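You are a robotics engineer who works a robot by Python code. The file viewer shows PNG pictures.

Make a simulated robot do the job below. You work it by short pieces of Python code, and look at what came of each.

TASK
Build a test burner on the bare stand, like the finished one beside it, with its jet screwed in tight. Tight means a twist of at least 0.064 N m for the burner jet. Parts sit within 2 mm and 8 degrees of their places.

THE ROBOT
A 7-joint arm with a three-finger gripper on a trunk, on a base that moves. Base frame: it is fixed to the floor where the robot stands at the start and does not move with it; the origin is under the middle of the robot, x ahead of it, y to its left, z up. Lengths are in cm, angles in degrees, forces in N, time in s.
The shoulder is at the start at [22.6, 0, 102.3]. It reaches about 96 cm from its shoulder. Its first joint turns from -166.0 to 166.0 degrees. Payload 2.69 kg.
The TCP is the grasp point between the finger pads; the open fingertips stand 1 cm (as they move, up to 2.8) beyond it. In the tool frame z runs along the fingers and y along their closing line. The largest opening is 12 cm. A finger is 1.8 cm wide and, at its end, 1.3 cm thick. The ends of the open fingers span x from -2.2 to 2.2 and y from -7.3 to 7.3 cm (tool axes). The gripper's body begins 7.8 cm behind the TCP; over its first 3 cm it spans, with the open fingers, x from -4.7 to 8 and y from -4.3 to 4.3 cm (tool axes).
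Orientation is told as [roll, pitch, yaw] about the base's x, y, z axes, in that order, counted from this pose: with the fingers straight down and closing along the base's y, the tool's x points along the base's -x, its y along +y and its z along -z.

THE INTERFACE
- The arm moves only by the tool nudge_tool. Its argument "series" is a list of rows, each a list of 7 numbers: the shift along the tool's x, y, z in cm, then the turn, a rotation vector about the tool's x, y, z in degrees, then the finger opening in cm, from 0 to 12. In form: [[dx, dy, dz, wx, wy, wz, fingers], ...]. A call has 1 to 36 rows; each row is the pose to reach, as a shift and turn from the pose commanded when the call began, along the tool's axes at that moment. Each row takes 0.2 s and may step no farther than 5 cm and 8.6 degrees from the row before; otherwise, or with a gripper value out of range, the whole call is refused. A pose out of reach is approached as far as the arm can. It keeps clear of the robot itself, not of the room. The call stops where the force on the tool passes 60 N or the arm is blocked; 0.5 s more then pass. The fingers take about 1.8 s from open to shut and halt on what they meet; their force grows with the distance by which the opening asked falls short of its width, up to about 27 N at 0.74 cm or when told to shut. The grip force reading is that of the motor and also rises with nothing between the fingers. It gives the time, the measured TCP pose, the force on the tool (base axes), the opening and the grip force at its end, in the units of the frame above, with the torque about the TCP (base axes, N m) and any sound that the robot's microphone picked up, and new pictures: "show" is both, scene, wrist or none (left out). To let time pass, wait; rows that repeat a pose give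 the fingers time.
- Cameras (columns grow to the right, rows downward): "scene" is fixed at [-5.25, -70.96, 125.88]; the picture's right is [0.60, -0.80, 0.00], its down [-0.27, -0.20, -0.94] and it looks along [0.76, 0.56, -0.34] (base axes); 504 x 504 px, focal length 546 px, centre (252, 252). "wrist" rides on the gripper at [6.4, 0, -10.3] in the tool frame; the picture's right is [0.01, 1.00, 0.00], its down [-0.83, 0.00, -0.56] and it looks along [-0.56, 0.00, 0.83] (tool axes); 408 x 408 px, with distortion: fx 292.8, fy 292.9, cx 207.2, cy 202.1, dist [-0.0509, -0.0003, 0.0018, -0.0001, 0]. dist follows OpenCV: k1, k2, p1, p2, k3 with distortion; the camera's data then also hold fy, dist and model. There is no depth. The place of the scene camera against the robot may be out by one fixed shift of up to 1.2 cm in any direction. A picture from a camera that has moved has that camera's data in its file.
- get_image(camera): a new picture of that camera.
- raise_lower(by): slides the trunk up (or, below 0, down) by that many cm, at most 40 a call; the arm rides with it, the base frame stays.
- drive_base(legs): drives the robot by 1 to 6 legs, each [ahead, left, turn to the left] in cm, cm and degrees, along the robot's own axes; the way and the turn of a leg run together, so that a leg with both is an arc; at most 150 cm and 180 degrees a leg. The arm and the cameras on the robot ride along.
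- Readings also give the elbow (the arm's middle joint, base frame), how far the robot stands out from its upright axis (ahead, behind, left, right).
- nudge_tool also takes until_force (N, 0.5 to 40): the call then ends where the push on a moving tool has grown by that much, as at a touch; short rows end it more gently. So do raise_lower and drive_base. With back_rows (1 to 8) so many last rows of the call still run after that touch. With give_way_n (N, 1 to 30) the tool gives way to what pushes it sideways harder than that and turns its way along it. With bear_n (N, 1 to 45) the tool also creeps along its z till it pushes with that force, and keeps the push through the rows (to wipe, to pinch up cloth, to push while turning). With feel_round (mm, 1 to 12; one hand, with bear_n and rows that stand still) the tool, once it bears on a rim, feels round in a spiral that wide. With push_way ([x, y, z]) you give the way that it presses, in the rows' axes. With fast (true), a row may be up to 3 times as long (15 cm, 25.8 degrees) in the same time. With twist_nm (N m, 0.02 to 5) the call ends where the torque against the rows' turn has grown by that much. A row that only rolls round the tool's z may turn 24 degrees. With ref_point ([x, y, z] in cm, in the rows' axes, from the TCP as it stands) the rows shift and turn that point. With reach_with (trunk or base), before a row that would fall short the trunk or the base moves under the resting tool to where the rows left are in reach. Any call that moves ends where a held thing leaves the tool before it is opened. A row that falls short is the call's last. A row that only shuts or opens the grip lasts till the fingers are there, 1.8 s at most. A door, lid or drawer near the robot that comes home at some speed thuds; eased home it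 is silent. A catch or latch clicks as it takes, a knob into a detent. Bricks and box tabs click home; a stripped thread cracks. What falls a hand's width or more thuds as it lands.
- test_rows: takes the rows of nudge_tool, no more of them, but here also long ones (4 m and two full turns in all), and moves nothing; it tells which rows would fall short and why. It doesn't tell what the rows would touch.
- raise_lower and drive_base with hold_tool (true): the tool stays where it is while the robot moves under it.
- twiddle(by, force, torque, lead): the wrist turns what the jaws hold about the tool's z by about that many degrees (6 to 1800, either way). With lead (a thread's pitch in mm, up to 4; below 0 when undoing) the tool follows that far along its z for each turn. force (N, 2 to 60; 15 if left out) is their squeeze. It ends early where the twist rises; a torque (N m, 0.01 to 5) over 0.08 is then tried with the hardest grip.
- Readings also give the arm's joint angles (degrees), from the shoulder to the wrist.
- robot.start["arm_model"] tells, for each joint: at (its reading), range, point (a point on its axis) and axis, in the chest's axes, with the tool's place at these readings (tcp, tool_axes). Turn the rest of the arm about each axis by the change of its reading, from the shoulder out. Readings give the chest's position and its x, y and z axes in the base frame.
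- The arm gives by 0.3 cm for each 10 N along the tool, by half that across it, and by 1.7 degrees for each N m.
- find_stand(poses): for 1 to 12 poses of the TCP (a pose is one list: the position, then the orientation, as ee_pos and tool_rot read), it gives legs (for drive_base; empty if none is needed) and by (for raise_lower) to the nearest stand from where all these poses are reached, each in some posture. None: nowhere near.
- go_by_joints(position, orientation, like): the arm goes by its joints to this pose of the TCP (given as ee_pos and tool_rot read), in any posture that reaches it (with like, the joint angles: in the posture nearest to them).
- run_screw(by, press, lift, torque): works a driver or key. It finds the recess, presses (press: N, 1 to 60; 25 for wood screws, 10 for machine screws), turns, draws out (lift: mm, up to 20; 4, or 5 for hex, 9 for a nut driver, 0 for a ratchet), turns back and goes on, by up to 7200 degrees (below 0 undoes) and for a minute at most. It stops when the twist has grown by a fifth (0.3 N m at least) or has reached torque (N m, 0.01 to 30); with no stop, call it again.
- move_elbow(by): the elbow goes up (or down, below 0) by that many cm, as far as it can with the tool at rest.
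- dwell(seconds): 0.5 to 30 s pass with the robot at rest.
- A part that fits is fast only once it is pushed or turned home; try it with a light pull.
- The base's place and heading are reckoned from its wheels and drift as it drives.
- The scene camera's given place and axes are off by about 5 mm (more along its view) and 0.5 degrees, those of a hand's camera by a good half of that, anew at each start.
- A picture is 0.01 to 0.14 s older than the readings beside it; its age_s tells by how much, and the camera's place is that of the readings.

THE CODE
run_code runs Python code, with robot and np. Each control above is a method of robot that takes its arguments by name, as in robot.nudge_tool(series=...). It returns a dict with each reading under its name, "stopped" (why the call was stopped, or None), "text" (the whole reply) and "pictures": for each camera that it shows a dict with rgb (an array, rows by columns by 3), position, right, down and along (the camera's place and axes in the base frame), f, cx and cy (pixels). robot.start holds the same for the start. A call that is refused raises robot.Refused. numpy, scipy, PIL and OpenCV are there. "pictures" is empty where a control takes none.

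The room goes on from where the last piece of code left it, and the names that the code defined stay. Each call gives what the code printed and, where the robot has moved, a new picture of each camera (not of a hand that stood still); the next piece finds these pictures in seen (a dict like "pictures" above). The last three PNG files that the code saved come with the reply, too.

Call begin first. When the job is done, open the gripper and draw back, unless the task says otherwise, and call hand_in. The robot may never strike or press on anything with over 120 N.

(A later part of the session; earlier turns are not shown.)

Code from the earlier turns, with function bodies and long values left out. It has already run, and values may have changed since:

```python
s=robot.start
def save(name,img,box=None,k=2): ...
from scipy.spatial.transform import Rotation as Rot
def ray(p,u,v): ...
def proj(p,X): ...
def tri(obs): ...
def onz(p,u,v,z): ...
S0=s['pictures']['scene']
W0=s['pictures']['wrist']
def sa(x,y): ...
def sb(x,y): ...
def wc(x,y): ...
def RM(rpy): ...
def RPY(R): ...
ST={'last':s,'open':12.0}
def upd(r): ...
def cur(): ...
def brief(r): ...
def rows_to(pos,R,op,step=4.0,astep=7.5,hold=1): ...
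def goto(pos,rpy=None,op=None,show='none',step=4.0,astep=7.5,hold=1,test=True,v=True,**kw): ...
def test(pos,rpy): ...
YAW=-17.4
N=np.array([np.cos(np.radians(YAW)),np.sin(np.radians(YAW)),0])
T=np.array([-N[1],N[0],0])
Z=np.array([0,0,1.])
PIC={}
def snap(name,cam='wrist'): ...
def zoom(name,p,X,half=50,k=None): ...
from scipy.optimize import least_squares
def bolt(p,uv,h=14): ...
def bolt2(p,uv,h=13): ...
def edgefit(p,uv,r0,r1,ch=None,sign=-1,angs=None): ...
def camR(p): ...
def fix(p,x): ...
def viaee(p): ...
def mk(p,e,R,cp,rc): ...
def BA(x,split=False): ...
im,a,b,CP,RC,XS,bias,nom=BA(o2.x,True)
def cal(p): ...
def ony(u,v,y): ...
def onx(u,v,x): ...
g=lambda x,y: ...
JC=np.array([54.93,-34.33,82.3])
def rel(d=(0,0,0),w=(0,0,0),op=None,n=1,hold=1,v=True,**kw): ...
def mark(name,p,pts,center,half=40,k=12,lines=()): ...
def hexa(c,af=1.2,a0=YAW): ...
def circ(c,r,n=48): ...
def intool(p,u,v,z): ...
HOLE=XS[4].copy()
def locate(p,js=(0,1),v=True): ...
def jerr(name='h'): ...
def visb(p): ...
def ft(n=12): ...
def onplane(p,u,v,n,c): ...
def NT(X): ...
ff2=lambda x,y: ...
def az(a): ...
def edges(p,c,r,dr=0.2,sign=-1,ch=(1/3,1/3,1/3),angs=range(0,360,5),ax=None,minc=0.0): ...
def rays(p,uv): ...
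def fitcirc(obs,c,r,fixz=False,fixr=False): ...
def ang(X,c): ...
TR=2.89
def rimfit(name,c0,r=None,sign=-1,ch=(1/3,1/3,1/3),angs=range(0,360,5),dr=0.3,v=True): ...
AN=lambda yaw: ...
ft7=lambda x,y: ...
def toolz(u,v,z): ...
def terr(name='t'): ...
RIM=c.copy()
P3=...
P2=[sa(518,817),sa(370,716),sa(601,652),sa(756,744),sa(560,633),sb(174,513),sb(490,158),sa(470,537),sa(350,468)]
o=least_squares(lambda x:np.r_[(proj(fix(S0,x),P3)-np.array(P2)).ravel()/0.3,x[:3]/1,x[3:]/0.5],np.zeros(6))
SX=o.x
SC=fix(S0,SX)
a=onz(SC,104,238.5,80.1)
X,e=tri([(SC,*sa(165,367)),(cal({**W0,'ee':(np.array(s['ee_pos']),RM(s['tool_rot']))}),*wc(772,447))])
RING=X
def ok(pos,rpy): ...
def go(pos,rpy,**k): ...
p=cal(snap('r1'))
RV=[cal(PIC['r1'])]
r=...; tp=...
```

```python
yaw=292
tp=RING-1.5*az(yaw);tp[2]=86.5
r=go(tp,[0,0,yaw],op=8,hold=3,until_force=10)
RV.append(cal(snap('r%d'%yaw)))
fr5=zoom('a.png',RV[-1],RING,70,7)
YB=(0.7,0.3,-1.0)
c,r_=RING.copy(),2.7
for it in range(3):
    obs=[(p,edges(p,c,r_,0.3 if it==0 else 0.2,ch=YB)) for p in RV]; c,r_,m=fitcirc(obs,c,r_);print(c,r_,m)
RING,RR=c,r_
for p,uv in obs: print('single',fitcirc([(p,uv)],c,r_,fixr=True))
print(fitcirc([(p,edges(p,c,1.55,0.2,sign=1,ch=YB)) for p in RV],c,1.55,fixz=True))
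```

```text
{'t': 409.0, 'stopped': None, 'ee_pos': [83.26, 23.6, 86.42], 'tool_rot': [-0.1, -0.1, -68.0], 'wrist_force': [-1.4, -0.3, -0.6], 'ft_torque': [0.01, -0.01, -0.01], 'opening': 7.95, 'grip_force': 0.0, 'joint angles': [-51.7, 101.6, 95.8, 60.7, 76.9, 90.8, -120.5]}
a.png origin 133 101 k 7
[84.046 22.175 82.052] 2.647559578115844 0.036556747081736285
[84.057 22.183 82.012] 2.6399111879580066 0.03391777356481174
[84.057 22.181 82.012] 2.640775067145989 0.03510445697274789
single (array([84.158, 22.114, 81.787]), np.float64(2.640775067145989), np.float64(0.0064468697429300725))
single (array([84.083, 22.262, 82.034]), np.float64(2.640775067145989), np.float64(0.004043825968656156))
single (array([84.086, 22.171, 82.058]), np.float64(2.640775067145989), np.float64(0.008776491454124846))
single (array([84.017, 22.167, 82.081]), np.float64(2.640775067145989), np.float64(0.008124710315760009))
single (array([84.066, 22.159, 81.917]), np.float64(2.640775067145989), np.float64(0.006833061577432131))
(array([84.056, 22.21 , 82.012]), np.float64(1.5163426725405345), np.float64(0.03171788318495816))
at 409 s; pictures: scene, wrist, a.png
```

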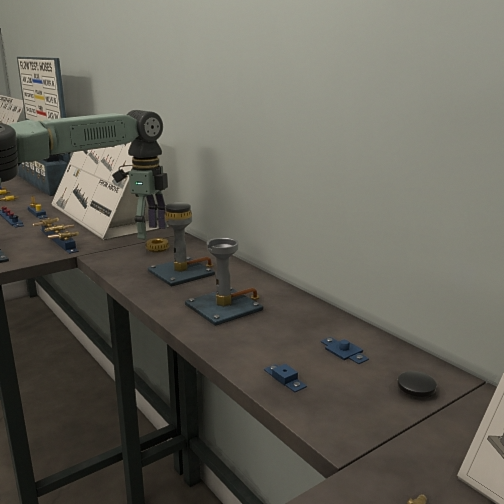

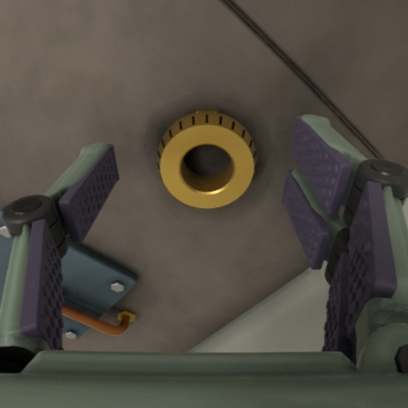

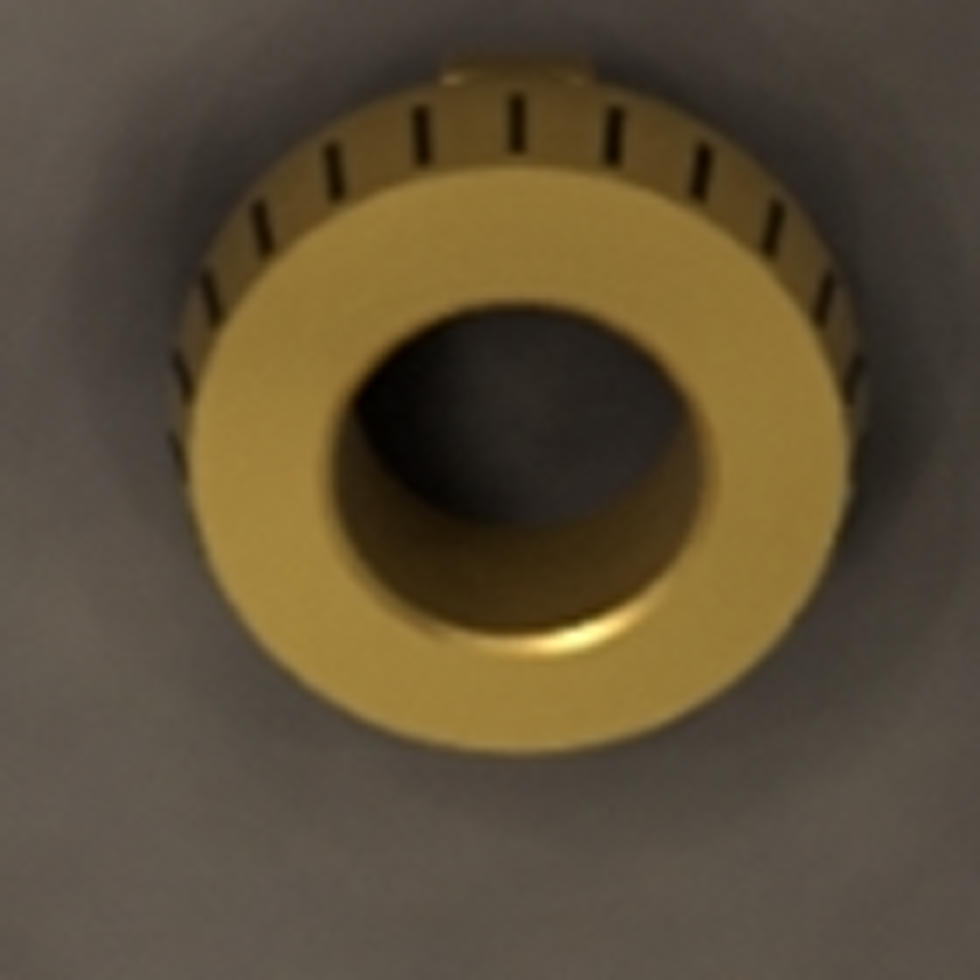

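```python
p=RV[-1]; cc=fitcirc([obs[-1]],RING,RR,fixr=True)[0]
print('lug az',ang(onz(p,*fr5(518,68),cc[2]-1.3),cc),'slit',ang(onz(p,*fr5(517,125),cc[2]-0.55),cc), 'w',np.linalg.norm(onz(p,*fr5(443,75),cc[2]-1.3)-onz(p,*fr5(595,75),cc[2]-1.3)),'r',np.linalg.norm((onz(p,*fr5(518,72),cc[2]-1.3)-cc)[:2]))
go([RING[0],RING[1],85.3],[0,0,292],op=7.2,hold=3)
p,c,d=rimfit('r6',RING,RR,ch=YB)
rel([d[0],d[1],d[2]-1.0],n=5,hold=3,until_force=4)
p,c,d=rimfit('r7',RING,RR,ch=YB)
r=rel([d[0]*.7,d[1]*.7,1.2],n=12,hold=0,until_force=2.5)
p,c,d=rimfit('r8',RING,RR,ch=YB)
f=mark('a.png',p,[c],c,100,5,lines=[circ(c,RR),circ(c-1.25*Z,2.89)])
```

```text
lug az 112.04281432647825 slit 112.14474150472753 w 1.1879131327566121 r 2.938384477879736
{'t': 409.9, 'stopped': None, 'ee_pos': [84.06, 22.17, 85.28], 'tool_rot': [-0.1, -0.1, -68.0], 'wrist_force': [-0.7, 0.1, 0.2], 'ft_torque': [0.0, -0.01, -0.02], 'opening': 7.14, 'grip_force': 0.0, 'joint angles': [-49.9, 100.8, 96.4, 60.4, 77.3, 89.9, -121.8]}
circle [84.042 22.238 81.91 ] in tool [0.076 0.015 3.37 ] med 0.005 72
{'t': 411.7, 'stopped': None, 'ee_pos': [84.12, 22.3, 82.96], 'tool_rot': [-0.1, -0.1, -68.0], 'wrist_force': [0.1, 0.9, 0.0], 'ft_torque': [-0.02, -0.02, 0.01], 'opening': 7.14, 'grip_force': 0.0, 'joint angles': [-50.2, 99.1, 97.5, 61.0, 78.3, 88.0, -122.0]}
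circle [84.106 22.241 81.968] in tool [-0.048 -0.034  0.992] med 0.005 72
{'t': 413.7, 'stopped': "stopped in row 8: the force on the tool changed by as much as was asked; the commanded pose now lies on the row's line, as far along as the tool got", 'ee_pos': [84.24, 22.1, 82.51], 'tool_rot': [-0.1, 0.0, -68.0], 'wrist_force': [0.1, -0.3, 0.2], 'ft_torque': [-0.01, 0.0, 0.01], 'opening': 7.14, 'grip_force': 0.0, 'joint angles': [-50.1, 98.8, 97.7, 61.1, 78.5, 87.7, -122.2]}
circle [84.188 22.125 81.965] in tool [ 0.043 -0.038  0.545] med 0.005 72
a.png origin 100 78 k 5
at 414 s; pictures: scene, wrist, a.png
```

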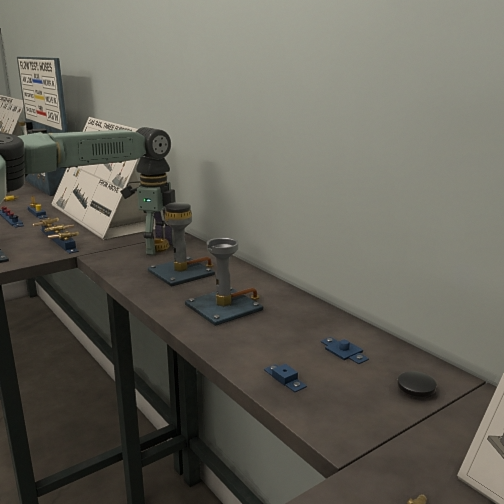

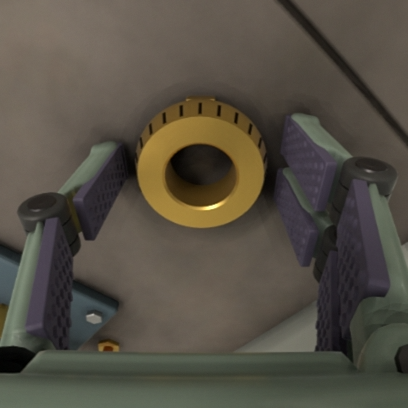

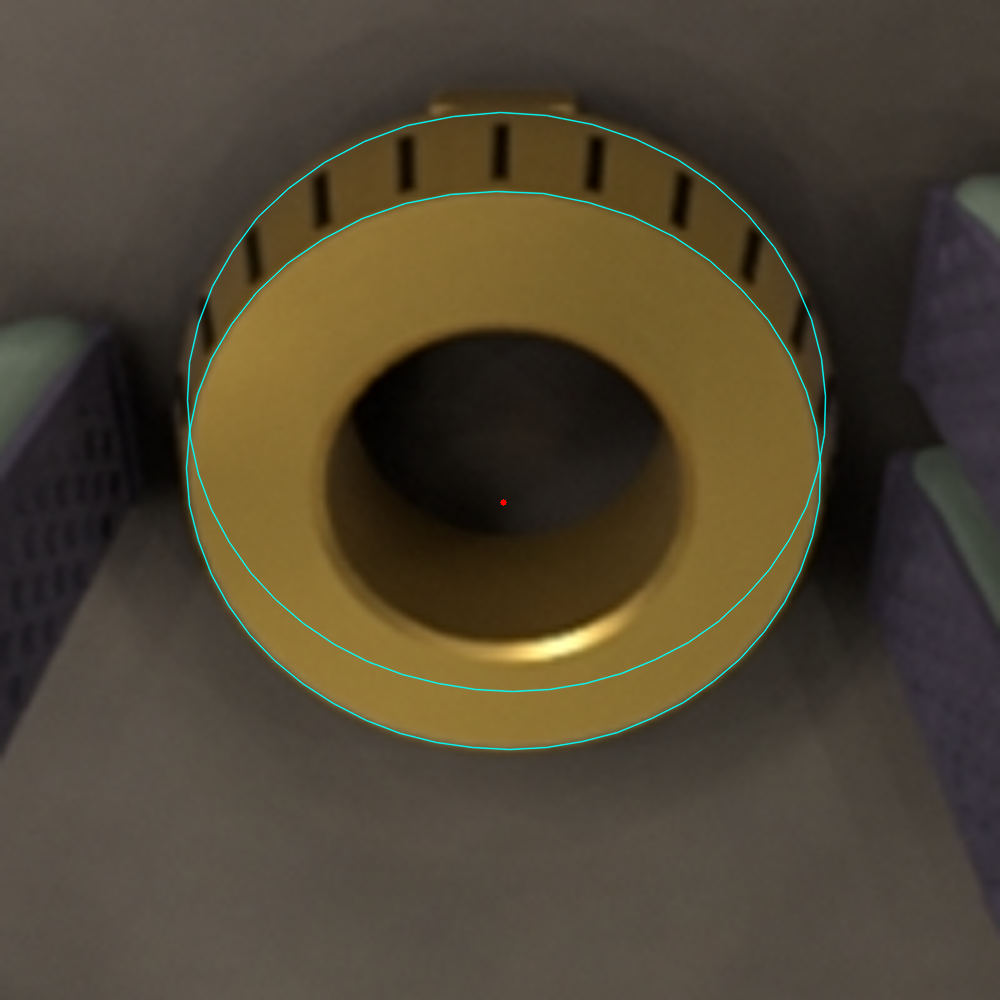

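```python
rel([d[0],d[1],-0.78],n=2,hold=3)
p,c,d=rimfit('r9',RING,RR,ch=YB)
if np.hypot(d[0],d[1])>0.06:
    rel([d[0]*.7,d[1]*.7,0],hold=3); p,c,d=rimfit('r9',RING,RR,ch=YB)
rel(op=6.3,hold=2,v=False)
r=rel(op=4.9,hold=4);print(r.get('mean force'))
p,c,d=rimfit('r10',RING,RR,ch=YB,angs=AN(292))
r=rel([0,0,-2],n=8,hold=3);print(r.get('mean force'))
e,R=cur();p,c,d=rimfit('r11',e+R@d,RR,ch=YB,angs=AN(292));DR=d.copy()
f=mark('a.png',p,[c],c,100,5,lines=[circ(c,RR),circ(c-1.25*Z,2.89)])
f=zoom('c.png',snap('r11s','scene'),(157,235),32,16)
```

```text
{'t': 414.8, 'stopped': None, 'ee_pos': [84.11, 22.22, 83.29], 'tool_rot': [-0.1, -0.1, -68.0], 'wrist_force': [0.7, -0.4, 0.1], 'ft_torque': [0.0, -0.05, 0.02], 'opening': 7.14, 'grip_force': 0.1, 'joint angles': [-50.1, 99.3, 97.4, 60.9, 78.2, 88.3, -122.0]}
circle [84.073 22.223 81.991] in tool [ 0.019 -0.031  1.299] med 0.0049 72
{'t': 417.4, 'stopped': None, 'ee_pos': [84.13, 22.25, 83.43], 'tool_rot': [-0.2, -0.1, -68.0], 'wrist_force': [-0.4, -0.2, -0.6], 'ft_torque': [0.02, -0.01, 0.02], 'opening': 5.59, 'grip_force': 26.9, 'joint angles': [-50.0, 99.3, 97.4, 60.6, 78.1, 88.4, -121.8]}
[-0.01, -0.05, -0.11]
circle [84.136 22.204 82.099] in tool [-0.043 -0.007  1.331] med 0.005 56
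{'t': 419.7, 'stopped': None, 'ee_pos': [84.18, 22.3, 85.46], 'tool_rot': [-0.2, -0.1, -68.0], 'wrist_force': [-0.1, 0.0, -3.4], 'ft_torque': [-0.02, -0.02, 0.0], 'opening': 5.59, 'grip_force': 27.1, 'joint angles': [-49.8, 100.8, 96.5, 59.8, 77.2, 90.0, -121.4]}
[-0.25, 0.37, -2.29]
circle [84.19  22.248 84.116] in tool [-0.049 -0.005  1.344] med 0.0048 57
a.png origin 101 71 k 5
c.png origin 125 203 k 16
at 420 s; pictures: scene, wrist, a.png, c.png
```

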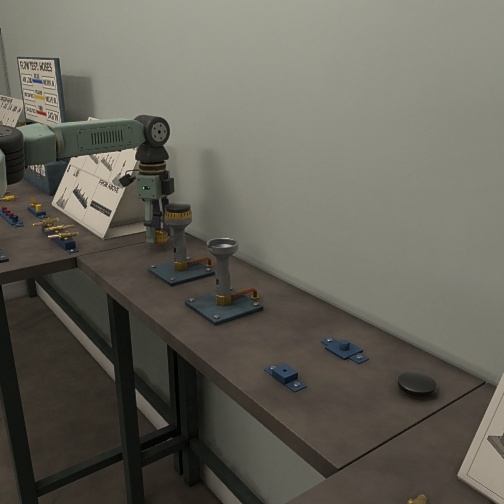

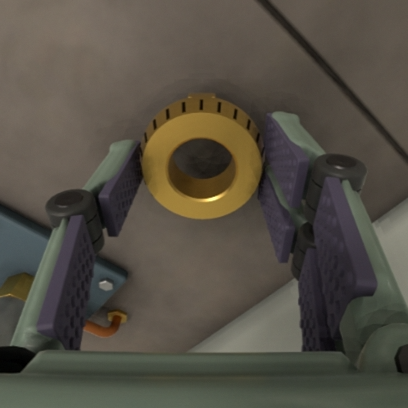

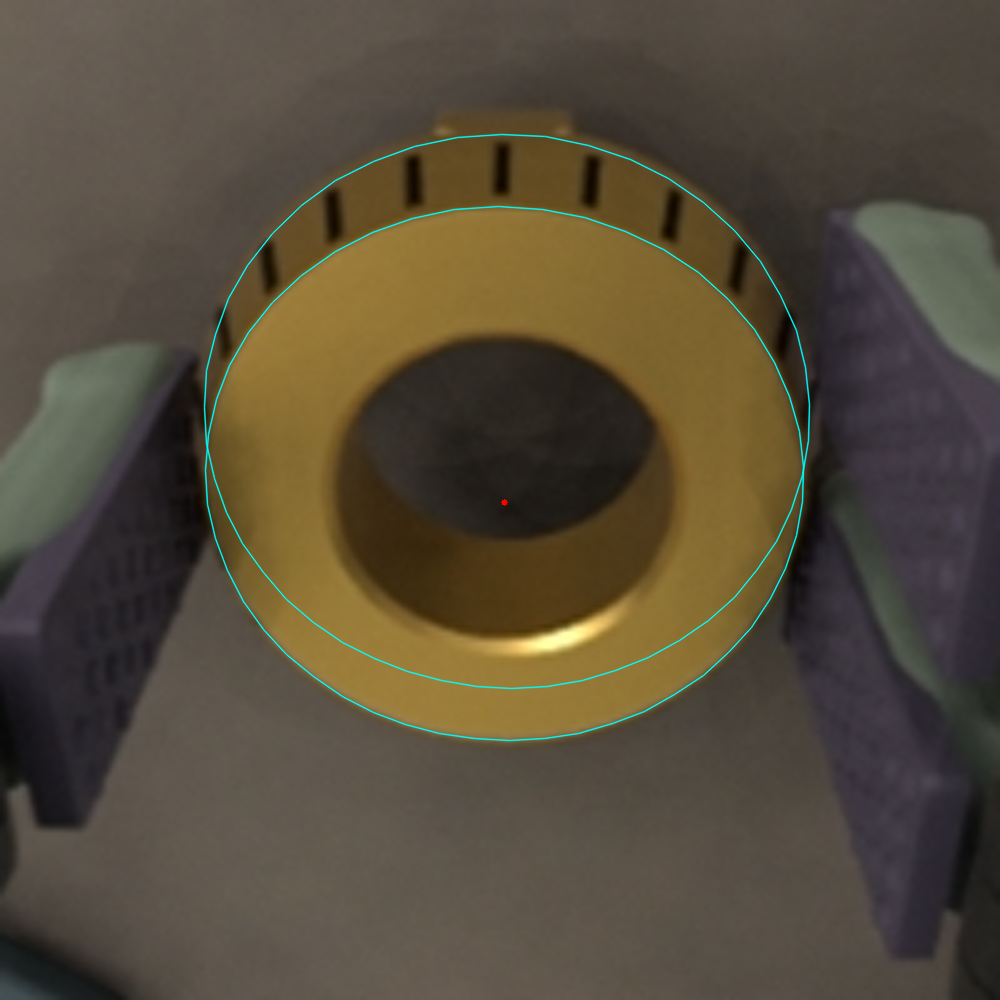

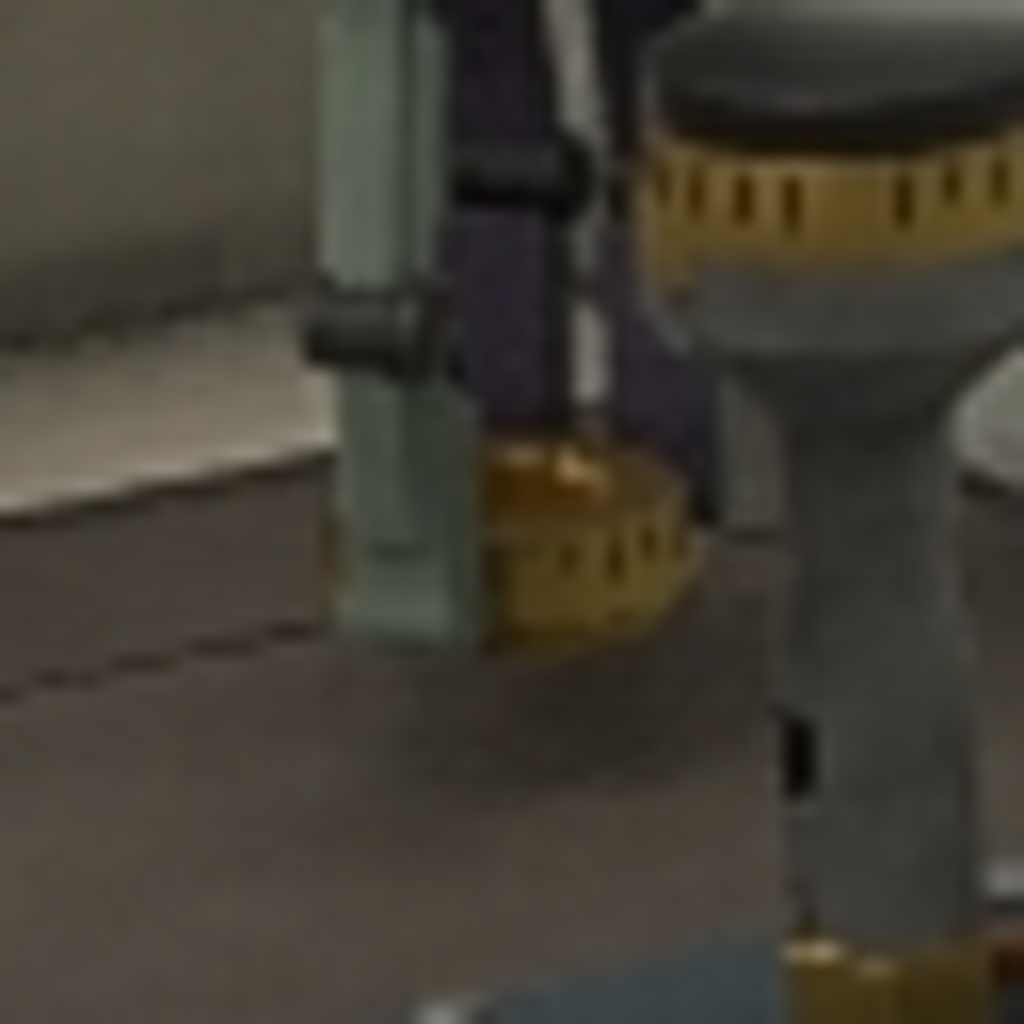

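```python
rel([0,0,-1.5],n=4,hold=1,v=False)
r=rel(w=[0,0,135],n=18,hold=1)
r=rel(w=[0,0,135],n=18,hold=2)
e,R=cur();p,c,d=rimfit('r12',e+R@DR,RR,ch=YB,angs=AN(22))
assert np.linalg.norm(d-DR)<0.1
tp=66*N+45*T+100.5*Z
go(tp,[0,0,22],step=1.5)
go(62*N+28*T+101*Z,[0,0,5],step=1.5)
go([RIM[0],RIM[1],101],[0,0,YAW],step=1.5,hold=3)
e,R=cur();p,c,d=rimfit('r13',e+R@DR,RR,ch=YB,angs=AN(YAW))
```

```text
{'t': 424.9, 'stopped': None, 'ee_pos': [84.14, 22.24, 86.98], 'tool_rot': [0.0, -0.2, 157.0], 'wrist_force': [-0.3, -0.1, -2.2], 'ft_torque': [0.03, 0.0, -0.03], 'opening': 5.59, 'grip_force': 26.9, 'joint angles': [-49.9, 99.2, 91.0, 59.6, 81.6, 93.9, 13.0]}
{'t': 429.0, 'stopped': None, 'ee_pos': [84.04, 22.24, 86.95], 'tool_rot': [0.0, 0.1, 22.1], 'wrist_force': [-0.5, -0.1, -3.4], 'ft_torque': [0.01, 0.0, 0.0], 'opening': 5.59, 'grip_force': 26.8, 'joint angles': [-50.0, 97.3, 87.9, 59.6, 84.6, 95.6, 147.9]}
circle [84.082 22.252 85.604] in tool [-0.046 -0.004  1.346] med 0.0051 58
{'t': 431.6, 'stopped': None, 'ee_pos': [76.41, 23.27, 100.32], 'tool_rot': [0.1, 0.1, 22.2], 'wrist_force': [-0.3, -0.1, -2.3], 'ft_torque': [0.03, -0.01, -0.01], 'opening': 5.59, 'grip_force': 26.9, 'joint angles': [-60.9, 107.6, 79.0, 71.4, 76.2, 105.6, 143.7]}
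{'t': 434.6, 'stopped': None, 'ee_pos': [67.56, 8.08, 101.04], 'tool_rot': [0.0, -0.1, 4.8], 'wrist_force': [-0.1, 0.7, -2.2], 'ft_torque': [0.02, 0.01, -0.02], 'opening': 5.59, 'grip_force': 26.5, 'joint angles': [-64.9, 108.2, 70.3, 101.7, 67.7, 104.3, 132.4]}
{'t': 438.1, 'stopped': None, 'ee_pos': [68.19, -11.67, 101.09], 'tool_rot': [0.1, 0.0, -17.5], 'wrist_force': [-0.4, 0.4, -2.4], 'ft_torque': [-0.04, 0.03, -0.04], 'opening': 5.59, 'grip_force': 26.5, 'joint angles': [-39.6, 110.5, 72.8, 99.1, 66.7, 102.5, 132.2]}
circle [ 68.232 -11.685  99.751] in tool [-0.045 -0.004  1.339] med 0.005 58
at 438 s; pictures: scene, wrist
```

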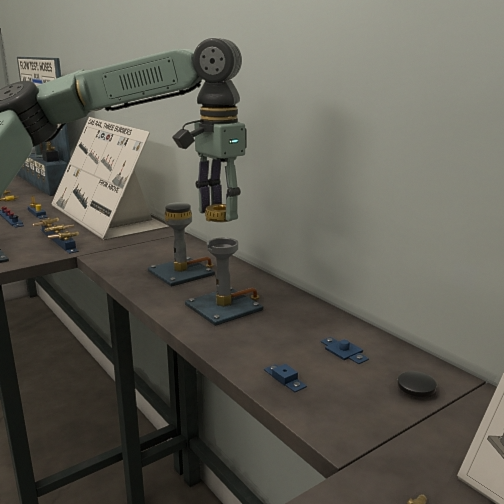

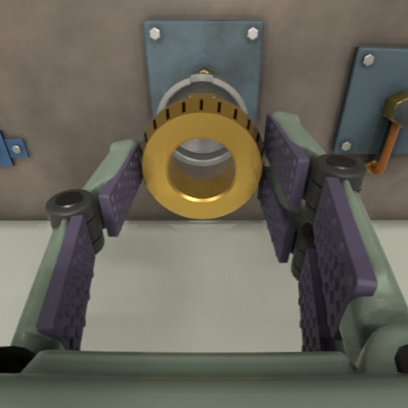

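```python
q10=locate(PIC['t10'],(0,1),v=False); f10=lambda x,y:(131+(x+.5)/7-.5,74+(y+.5)/7-.5)
Xs=[onz(q10,*f10(*a),RIM[2]) for a in [(397,155),(587,152)]];NAZ=ang(np.mean(Xs,0),RIM);print('notch az',NAZ,np.linalg.norm(Xs[0]-Xs[1]))
f11=lambda x,y:(101+(x+.5)/5-.5,71+(y+.5)/5-.5)
m=toolz(*f11(503,122),DR[2]+1.4)-DR;LAZ=np.degrees(np.arctan2(m[1],m[0]));m=toolz(*f11(502,168),DR[2]+.55)-DR;print('lug in tool',LAZ,np.degrees(np.arctan2(m[1],m[0])))
YR=NAZ-180+LAZ;print(YR)
RB=np.array([DR[0],DR[1],3.27])
def rerr(name='r'):
    q=locate(snap(name),(0,1)); e,R=q['ee']; err=RIM-(e+R@RB); print('skirt err',err); return q,err,R
q,err,R=rerr()
w=Rot.from_matrix(R.T@RM([0,0,YR])).as_rotvec(degrees=True)
rel(R.T@(err+0.35*Z),w,n=8,hold=3,until_force=4)
q,err,R=rerr()
for it in range(3):
    if np.hypot(*err[:2])<0.05: break
    rel(R.T@(err*[.6,.6,0]),hold=3,v=False); q,err,R=rerr()
f=mark('a.png',q,[],(203,110),40,12,lines=[circ(RIM,TR)])
f=zoom('c.png',snap('rs','scene'),(222,240),32,16)
```

```text
notch az 162.38797432320573 1.2930627631045073
lug in tool -0.08463518793907798 0.016731841653602093
-17.696660864733353
loc [ 68.064 -11.615 101.177] [  0.099   0.009 -17.473] corr [-0.126  0.055  0.087  0.002  0.009  0.027] res 0.023158375720264246
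skirt err [ 0.008 -0.033 -4.449]
{'t': 440.5, 'stopped': None, 'ee_pos': [68.14, -11.8, 96.88], 'tool_rot': [0.1, 0.0, -17.5], 'wrist_force': [0.0, -0.8, -2.5], 'ft_torque': [-0.01, 0.02, 0.0], 'opening': 5.59, 'grip_force': 27.4, 'joint angles': [-40.2, 107.9, 76.3, 102.6, 69.4, 98.8, 131.2]}
loc [ 68.148 -11.717  96.961] [  0.1     0.002 -17.438] corr [0.008 0.083 0.081 0.    0.002 0.062] res 0.04485465465160843
skirt err [-0.077  0.068 -0.234]
loc [ 68.085 -11.601  96.965] [  0.095   0.002 -17.445] corr [-0.035 -0.021  0.065 -0.004  0.003  0.055] res 0.038923284305603545
skirt err [-0.014 -0.047 -0.238]
a.png origin 163 70 k 12
c.png origin 190 208 k 16
at 441 s; pictures: scene, wrist, a.png, c.png
```

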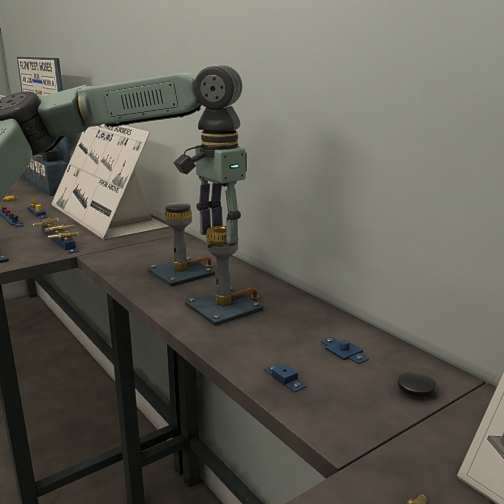

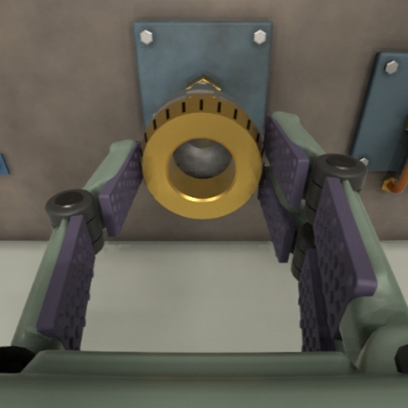

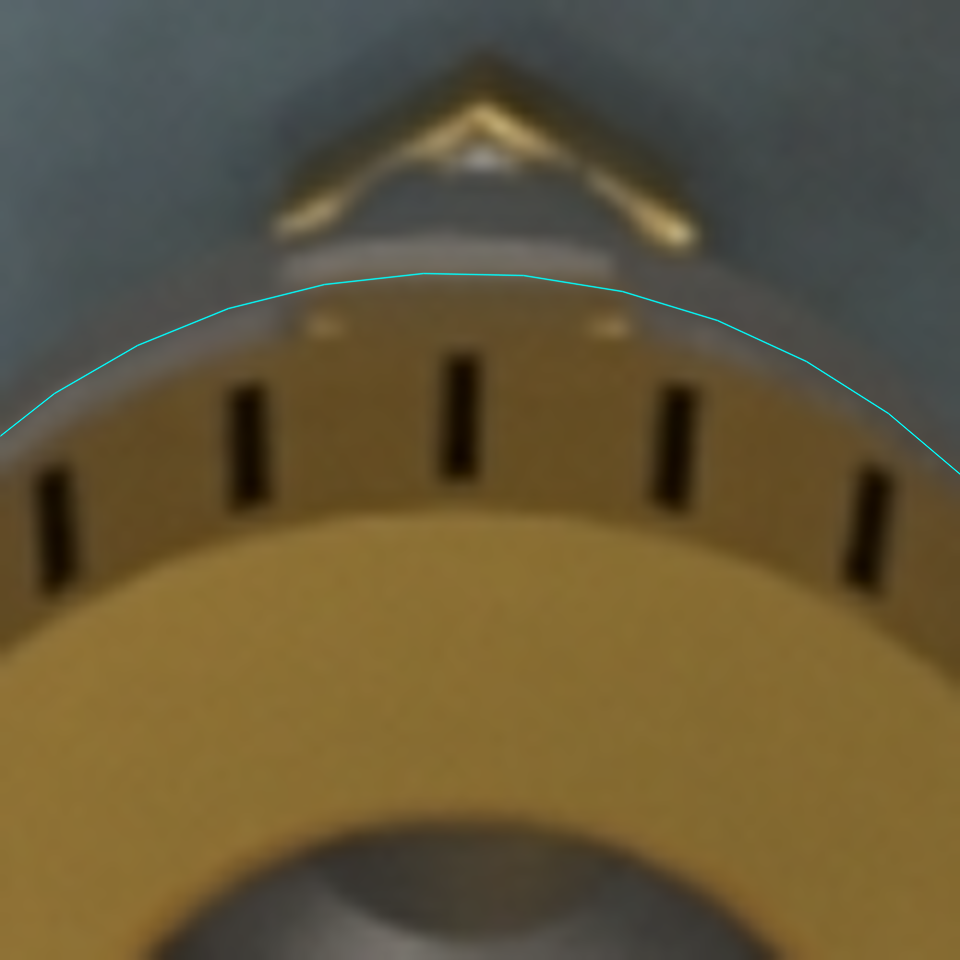

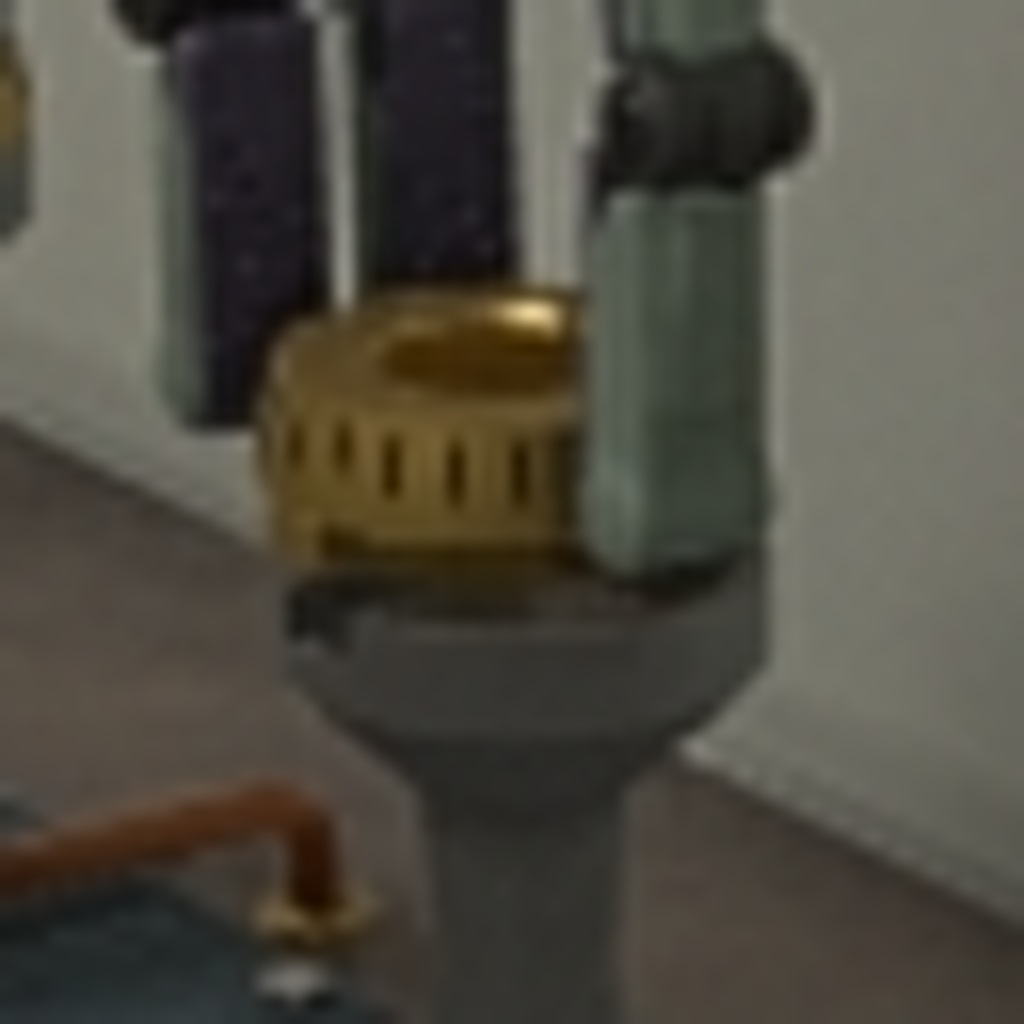

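```python
rel([0,-0.035,0.1],hold=3,v=False);q,err,R=rerr()
r=rel([0,0,1.2],n=20,hold=0,until_force=4)
q,err,R=rerr('r14');print(ft(3))
e,R=q['ee'];p,c,d=rimfit('r15',e+R@DR,RR,ch=YB,angs=AN(YAW))
f=mark('a.png',q,[],(203,110),40,12,lines=[circ(RIM,TR)])
f=zoom('c.png',snap('rs','scene'),(222,240),32,16)
```

```text
loc [ 68.096 -11.605  96.871] [  0.101   0.002 -17.439] corr [0.046 0.115 0.231 0.002 0.002 0.061] res 0.04536136754332887
skirt err [-0.025 -0.044 -0.143]
{'t': 446.9, 'stopped': "stopped in row 20: the force on the tool changed by as much as was asked; the commanded pose now lies on the row's line, as far along as the tool got", 'ee_pos': [68.08, -11.68, 95.77], 'tool_rot': [0.1, 0.0, -17.5], 'wrist_force': [0.0, 0.5, -2.0], 'ft_torque': [0.0, 0.0, -0.03], 'opening': 5.59, 'grip_force': 26.5, 'joint angles': [-40.4, 107.1, 77.1, 103.6, 70.3, 98.0, 130.9]}
loc [ 68.072 -11.707  95.876] [  0.094   0.001 -17.433] corr [-0.008 -0.027  0.106 -0.005  0.003  0.067] res 0.04585920483463468
skirt err [-0.001  0.059  0.852]
(array([ 0.057, -0.193, -2.573]), array([-0.007, -0.013, -0.02 ]), np.float64(0.009428090415820635))
circle [ 68.125 -11.705  94.426] in tool [-0.047 -0.003  1.344] med 0.0056 57
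a.png origin 163 70 k 12
c.png origin 190 208 k 16
at 448 s; pictures: scene, wrist, a.png, c.png
```

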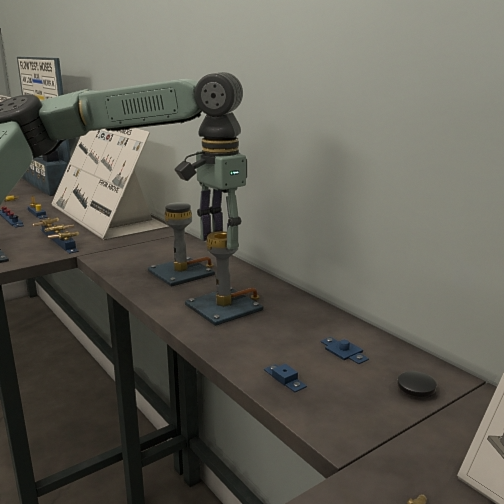

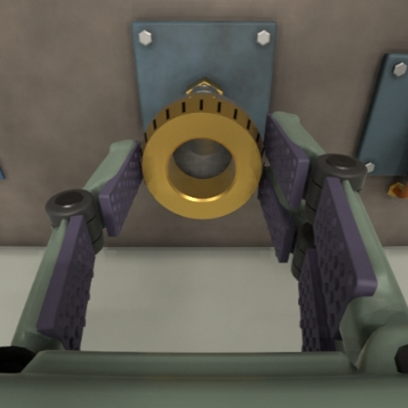

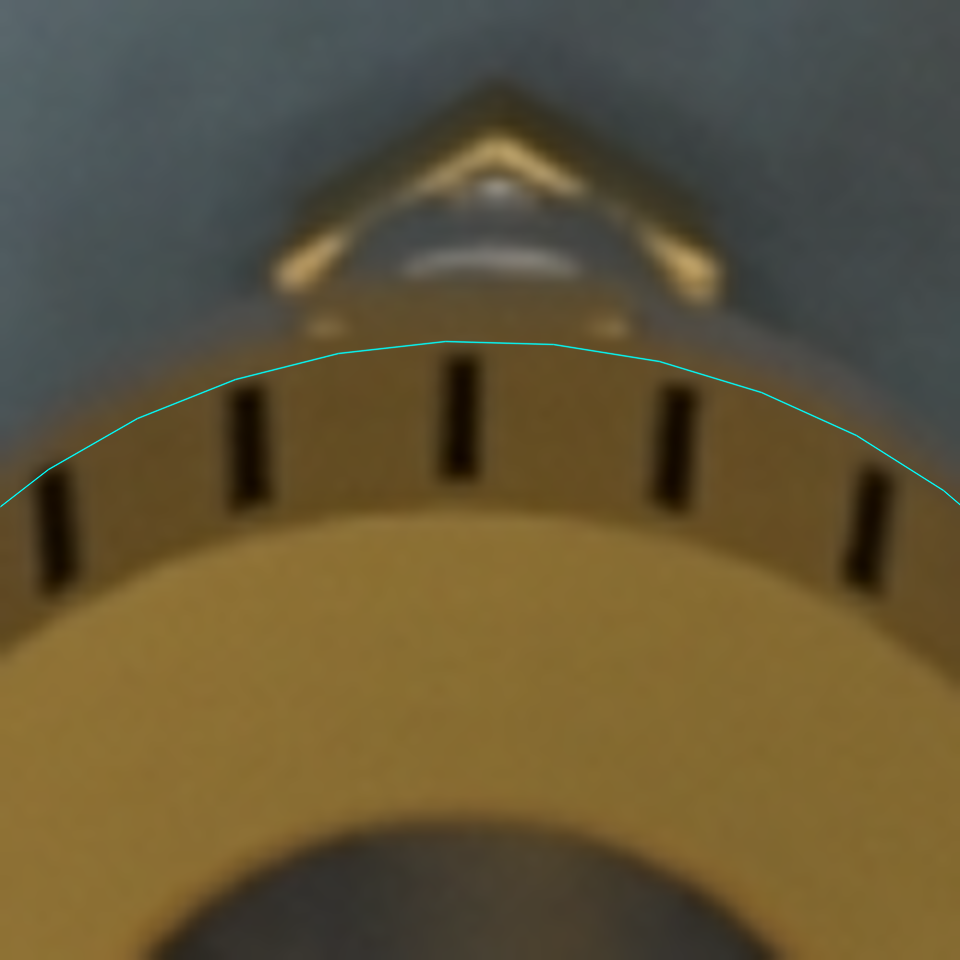

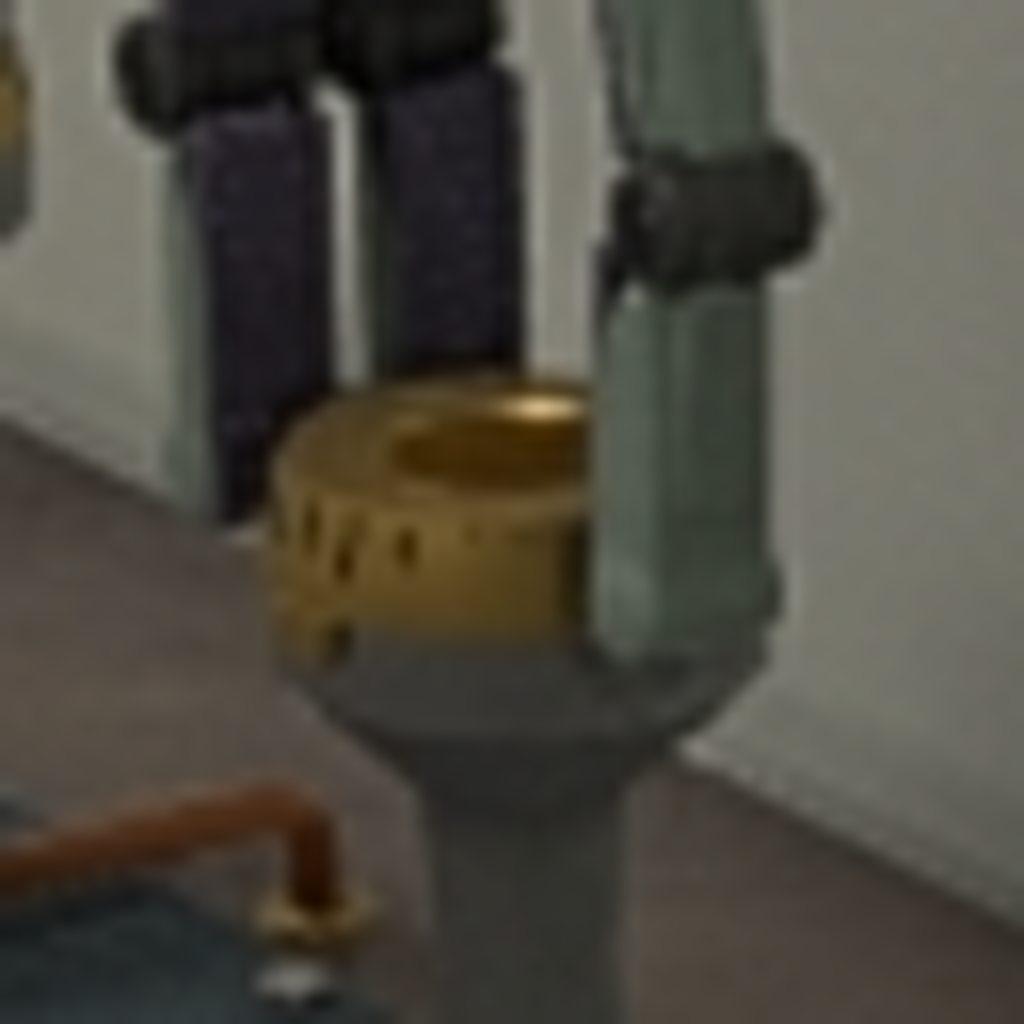

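```python
for i in range(3):
    r=rel([0,0,0.05],hold=4,v=False); print(r.get('mean force'),r['ee_pos'])
    if r['mean force'][2]>-1: break
rel(op=6.2,hold=2,v=False)
rel(op=8,hold=2,v=False)
rel([0,0,-3.5],n=4,hold=3,until_force=4)
p=snap('r16');q=locate(p,(0,1))
c=np.array([RIM[0],RIM[1],94.55])
for it in range(3):
    uv=edges(q,c,RR,0.15,ch=YB); c,_,m=fitcirc([(q,uv)],c,RR,fixr=True)
print('ring top',c,m,c-HOLE); RT=c.copy()
f=mark('a.png',q,[c],c,70,7,lines=[circ(c,RR)])
tp=HOLE-7.6*N; tp[2]=99
go(tp,[0,-10,YAW],op=12,v=False)
tp[2]=92
go(tp,[0,-35,YAW],hold=3)
p=snap('r17'); f=zoom('b.png',p,(207,215),140,4)
```

```text
[-0.25, -0.4, -0.51] [68.08, -11.69, 95.76]
{'t': 453.9, 'stopped': None, 'ee_pos': [68.03, -11.71, 99.42], 'tool_rot': [-0.1, 0.0, -17.3], 'wrist_force': [0.4, 0.0, -0.5], 'ft_torque': [0.01, -0.03, 0.01], 'opening': 7.97, 'grip_force': 0.3, 'joint angles': [-39.8, 109.4, 74.3, 100.7, 67.6, 100.8, 131.7]}
loc [ 68.048 -11.719  99.432] [ -0.096  -0.001 -17.365] corr [ 0.018 -0.009  0.012  0.003 -0.002 -0.065] res 0.050538655905924657
ring top [ 68.123 -11.687  94.543] 0.005087605220412961 [-0.079  0.041  9.954]
a.png origin 134 71 k 7
{'t': 456.4, 'stopped': None, 'ee_pos': [61.05, -9.54, 91.95], 'tool_rot': [0.2, -34.9, -17.5], 'wrist_force': [-0.3, 0.3, -0.2], 'ft_torque': [0.0, 0.0, 0.0], 'opening': 11.96, 'grip_force': 0.2, 'joint angles': [-63.3, 100.3, 72.2, 146.0, 102.2, 78.2, 109.9]}
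b.png origin 67 75 k 4
at 456 s; pictures: scene, wrist, a.png, b.png
```

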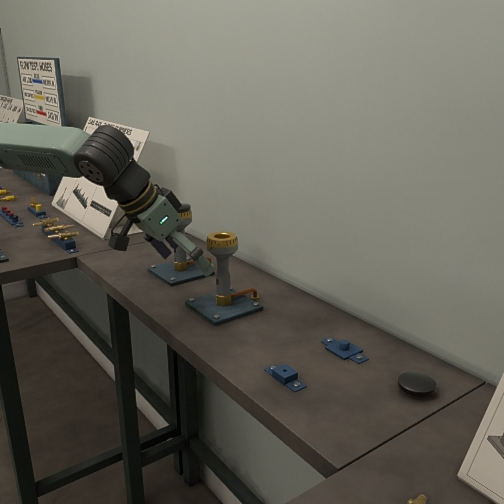

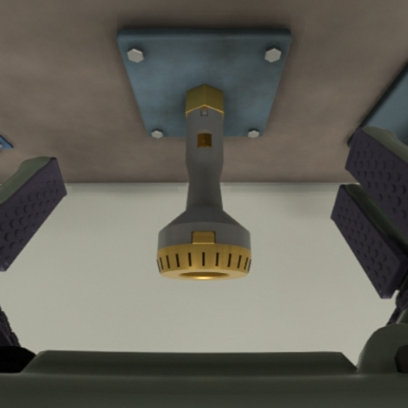

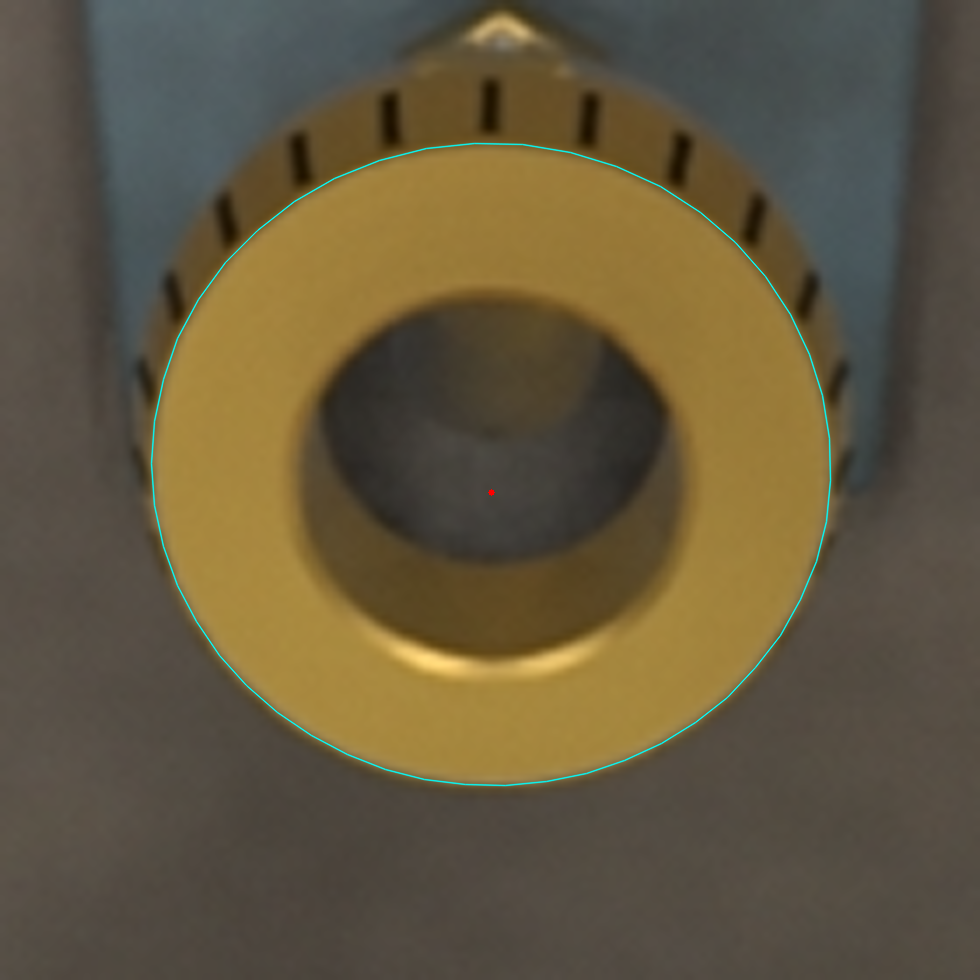

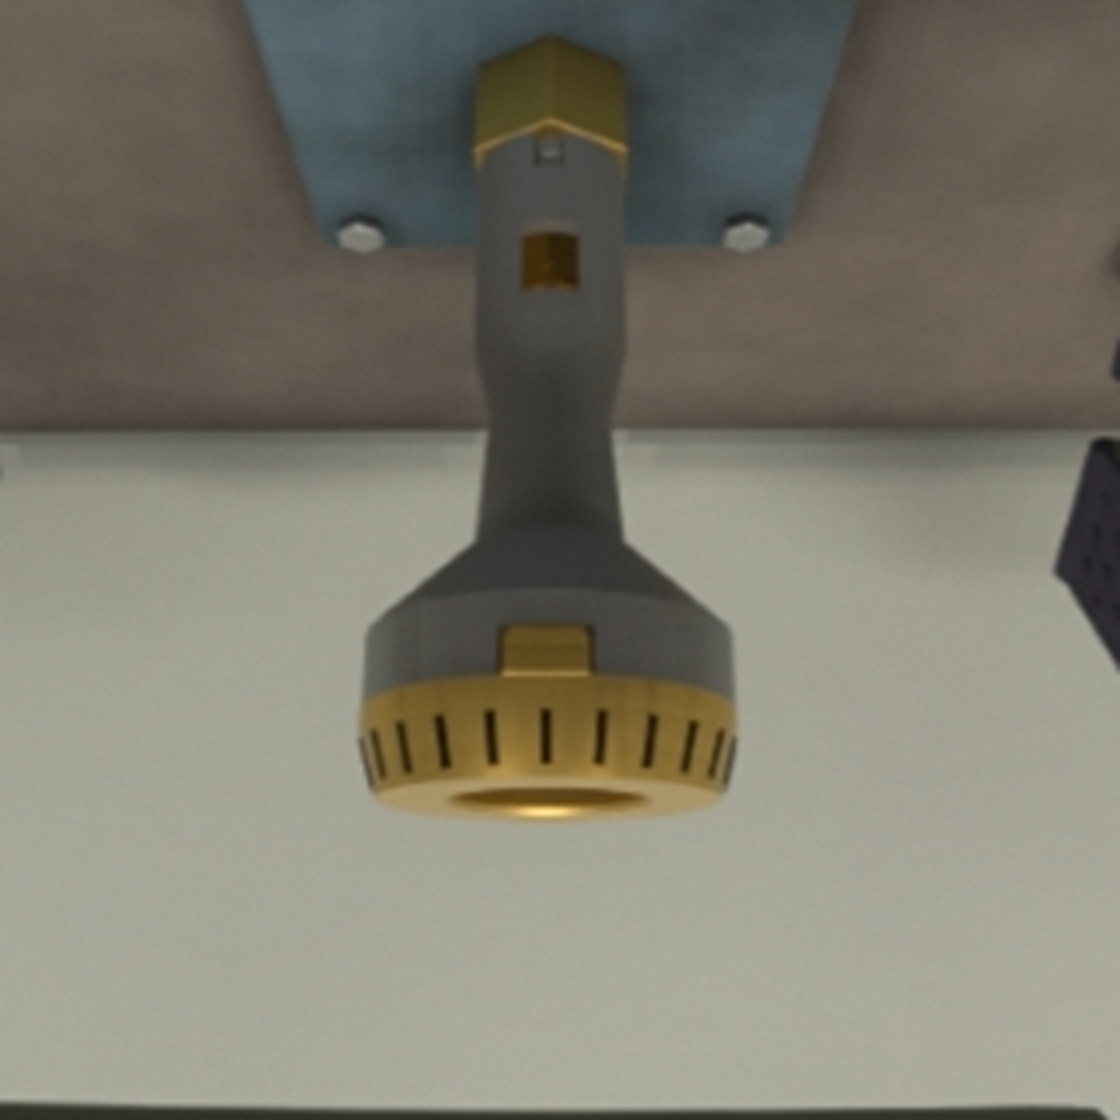

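```python
CAP=np.array([63.8,-51.5,81.5])
tp=HOLE-10*N; tp[2]=101
go(tp,[0,0,YAW],v=False)
upd(robot.move_elbow(by=8))
go(64*N-15*T+100*Z,[0,0,YAW],v=False)
tp=CAP-6*N;tp[2]=92
go(tp,[0,0,YAW],op=9,v=False)
tp=CAP-3.5*N;tp[2]=84.7
r=go(tp,[0,-35,YAW],hold=3);print(r['elbow'])
p=cal(snap('c1'));fc1=zoom('a.png',p,CAP,80,6)
tp=CAP-0.5*N;tp[2]=87
r=go(tp,[0,0,YAW],hold=3,op=8)
p=cal(snap('c2'));fc2=zoom('b.png',p,CAP,80,6)
```

```text
{'t': 464.2, 'stopped': None, 'ee_pos': [60.52, -50.33, 84.93], 'tool_rot': [0.0, -35.0, -17.6], 'wrist_force': [-0.3, 0.0, -1.0], 'ft_torque': [0.02, -0.01, -0.03], 'opening': 8.95, 'grip_force': 0.0, 'joint angles': [14.6, 108.9, 103.7, 97.8, 108.5, 77.5, 81.0]}
[55.16, -11.92, 112.6]
a.png origin 120 75 k 6
{'t': 465.9, 'stopped': None, 'ee_pos': [63.25, -51.37, 86.8], 'tool_rot': [-0.1, 0.0, -17.5], 'wrist_force': [-0.4, 0.4, 0.5], 'ft_torque': [-0.01, 0.07, 0.0], 'opening': 7.95, 'grip_force': 0.1, 'joint angles': [21.8, 101.3, 94.7, 59.2, 77.8, 91.7, 116.9]}
b.png origin 124 66 k 6
at 466 s; pictures: scene, wrist, a.png, b.png
```

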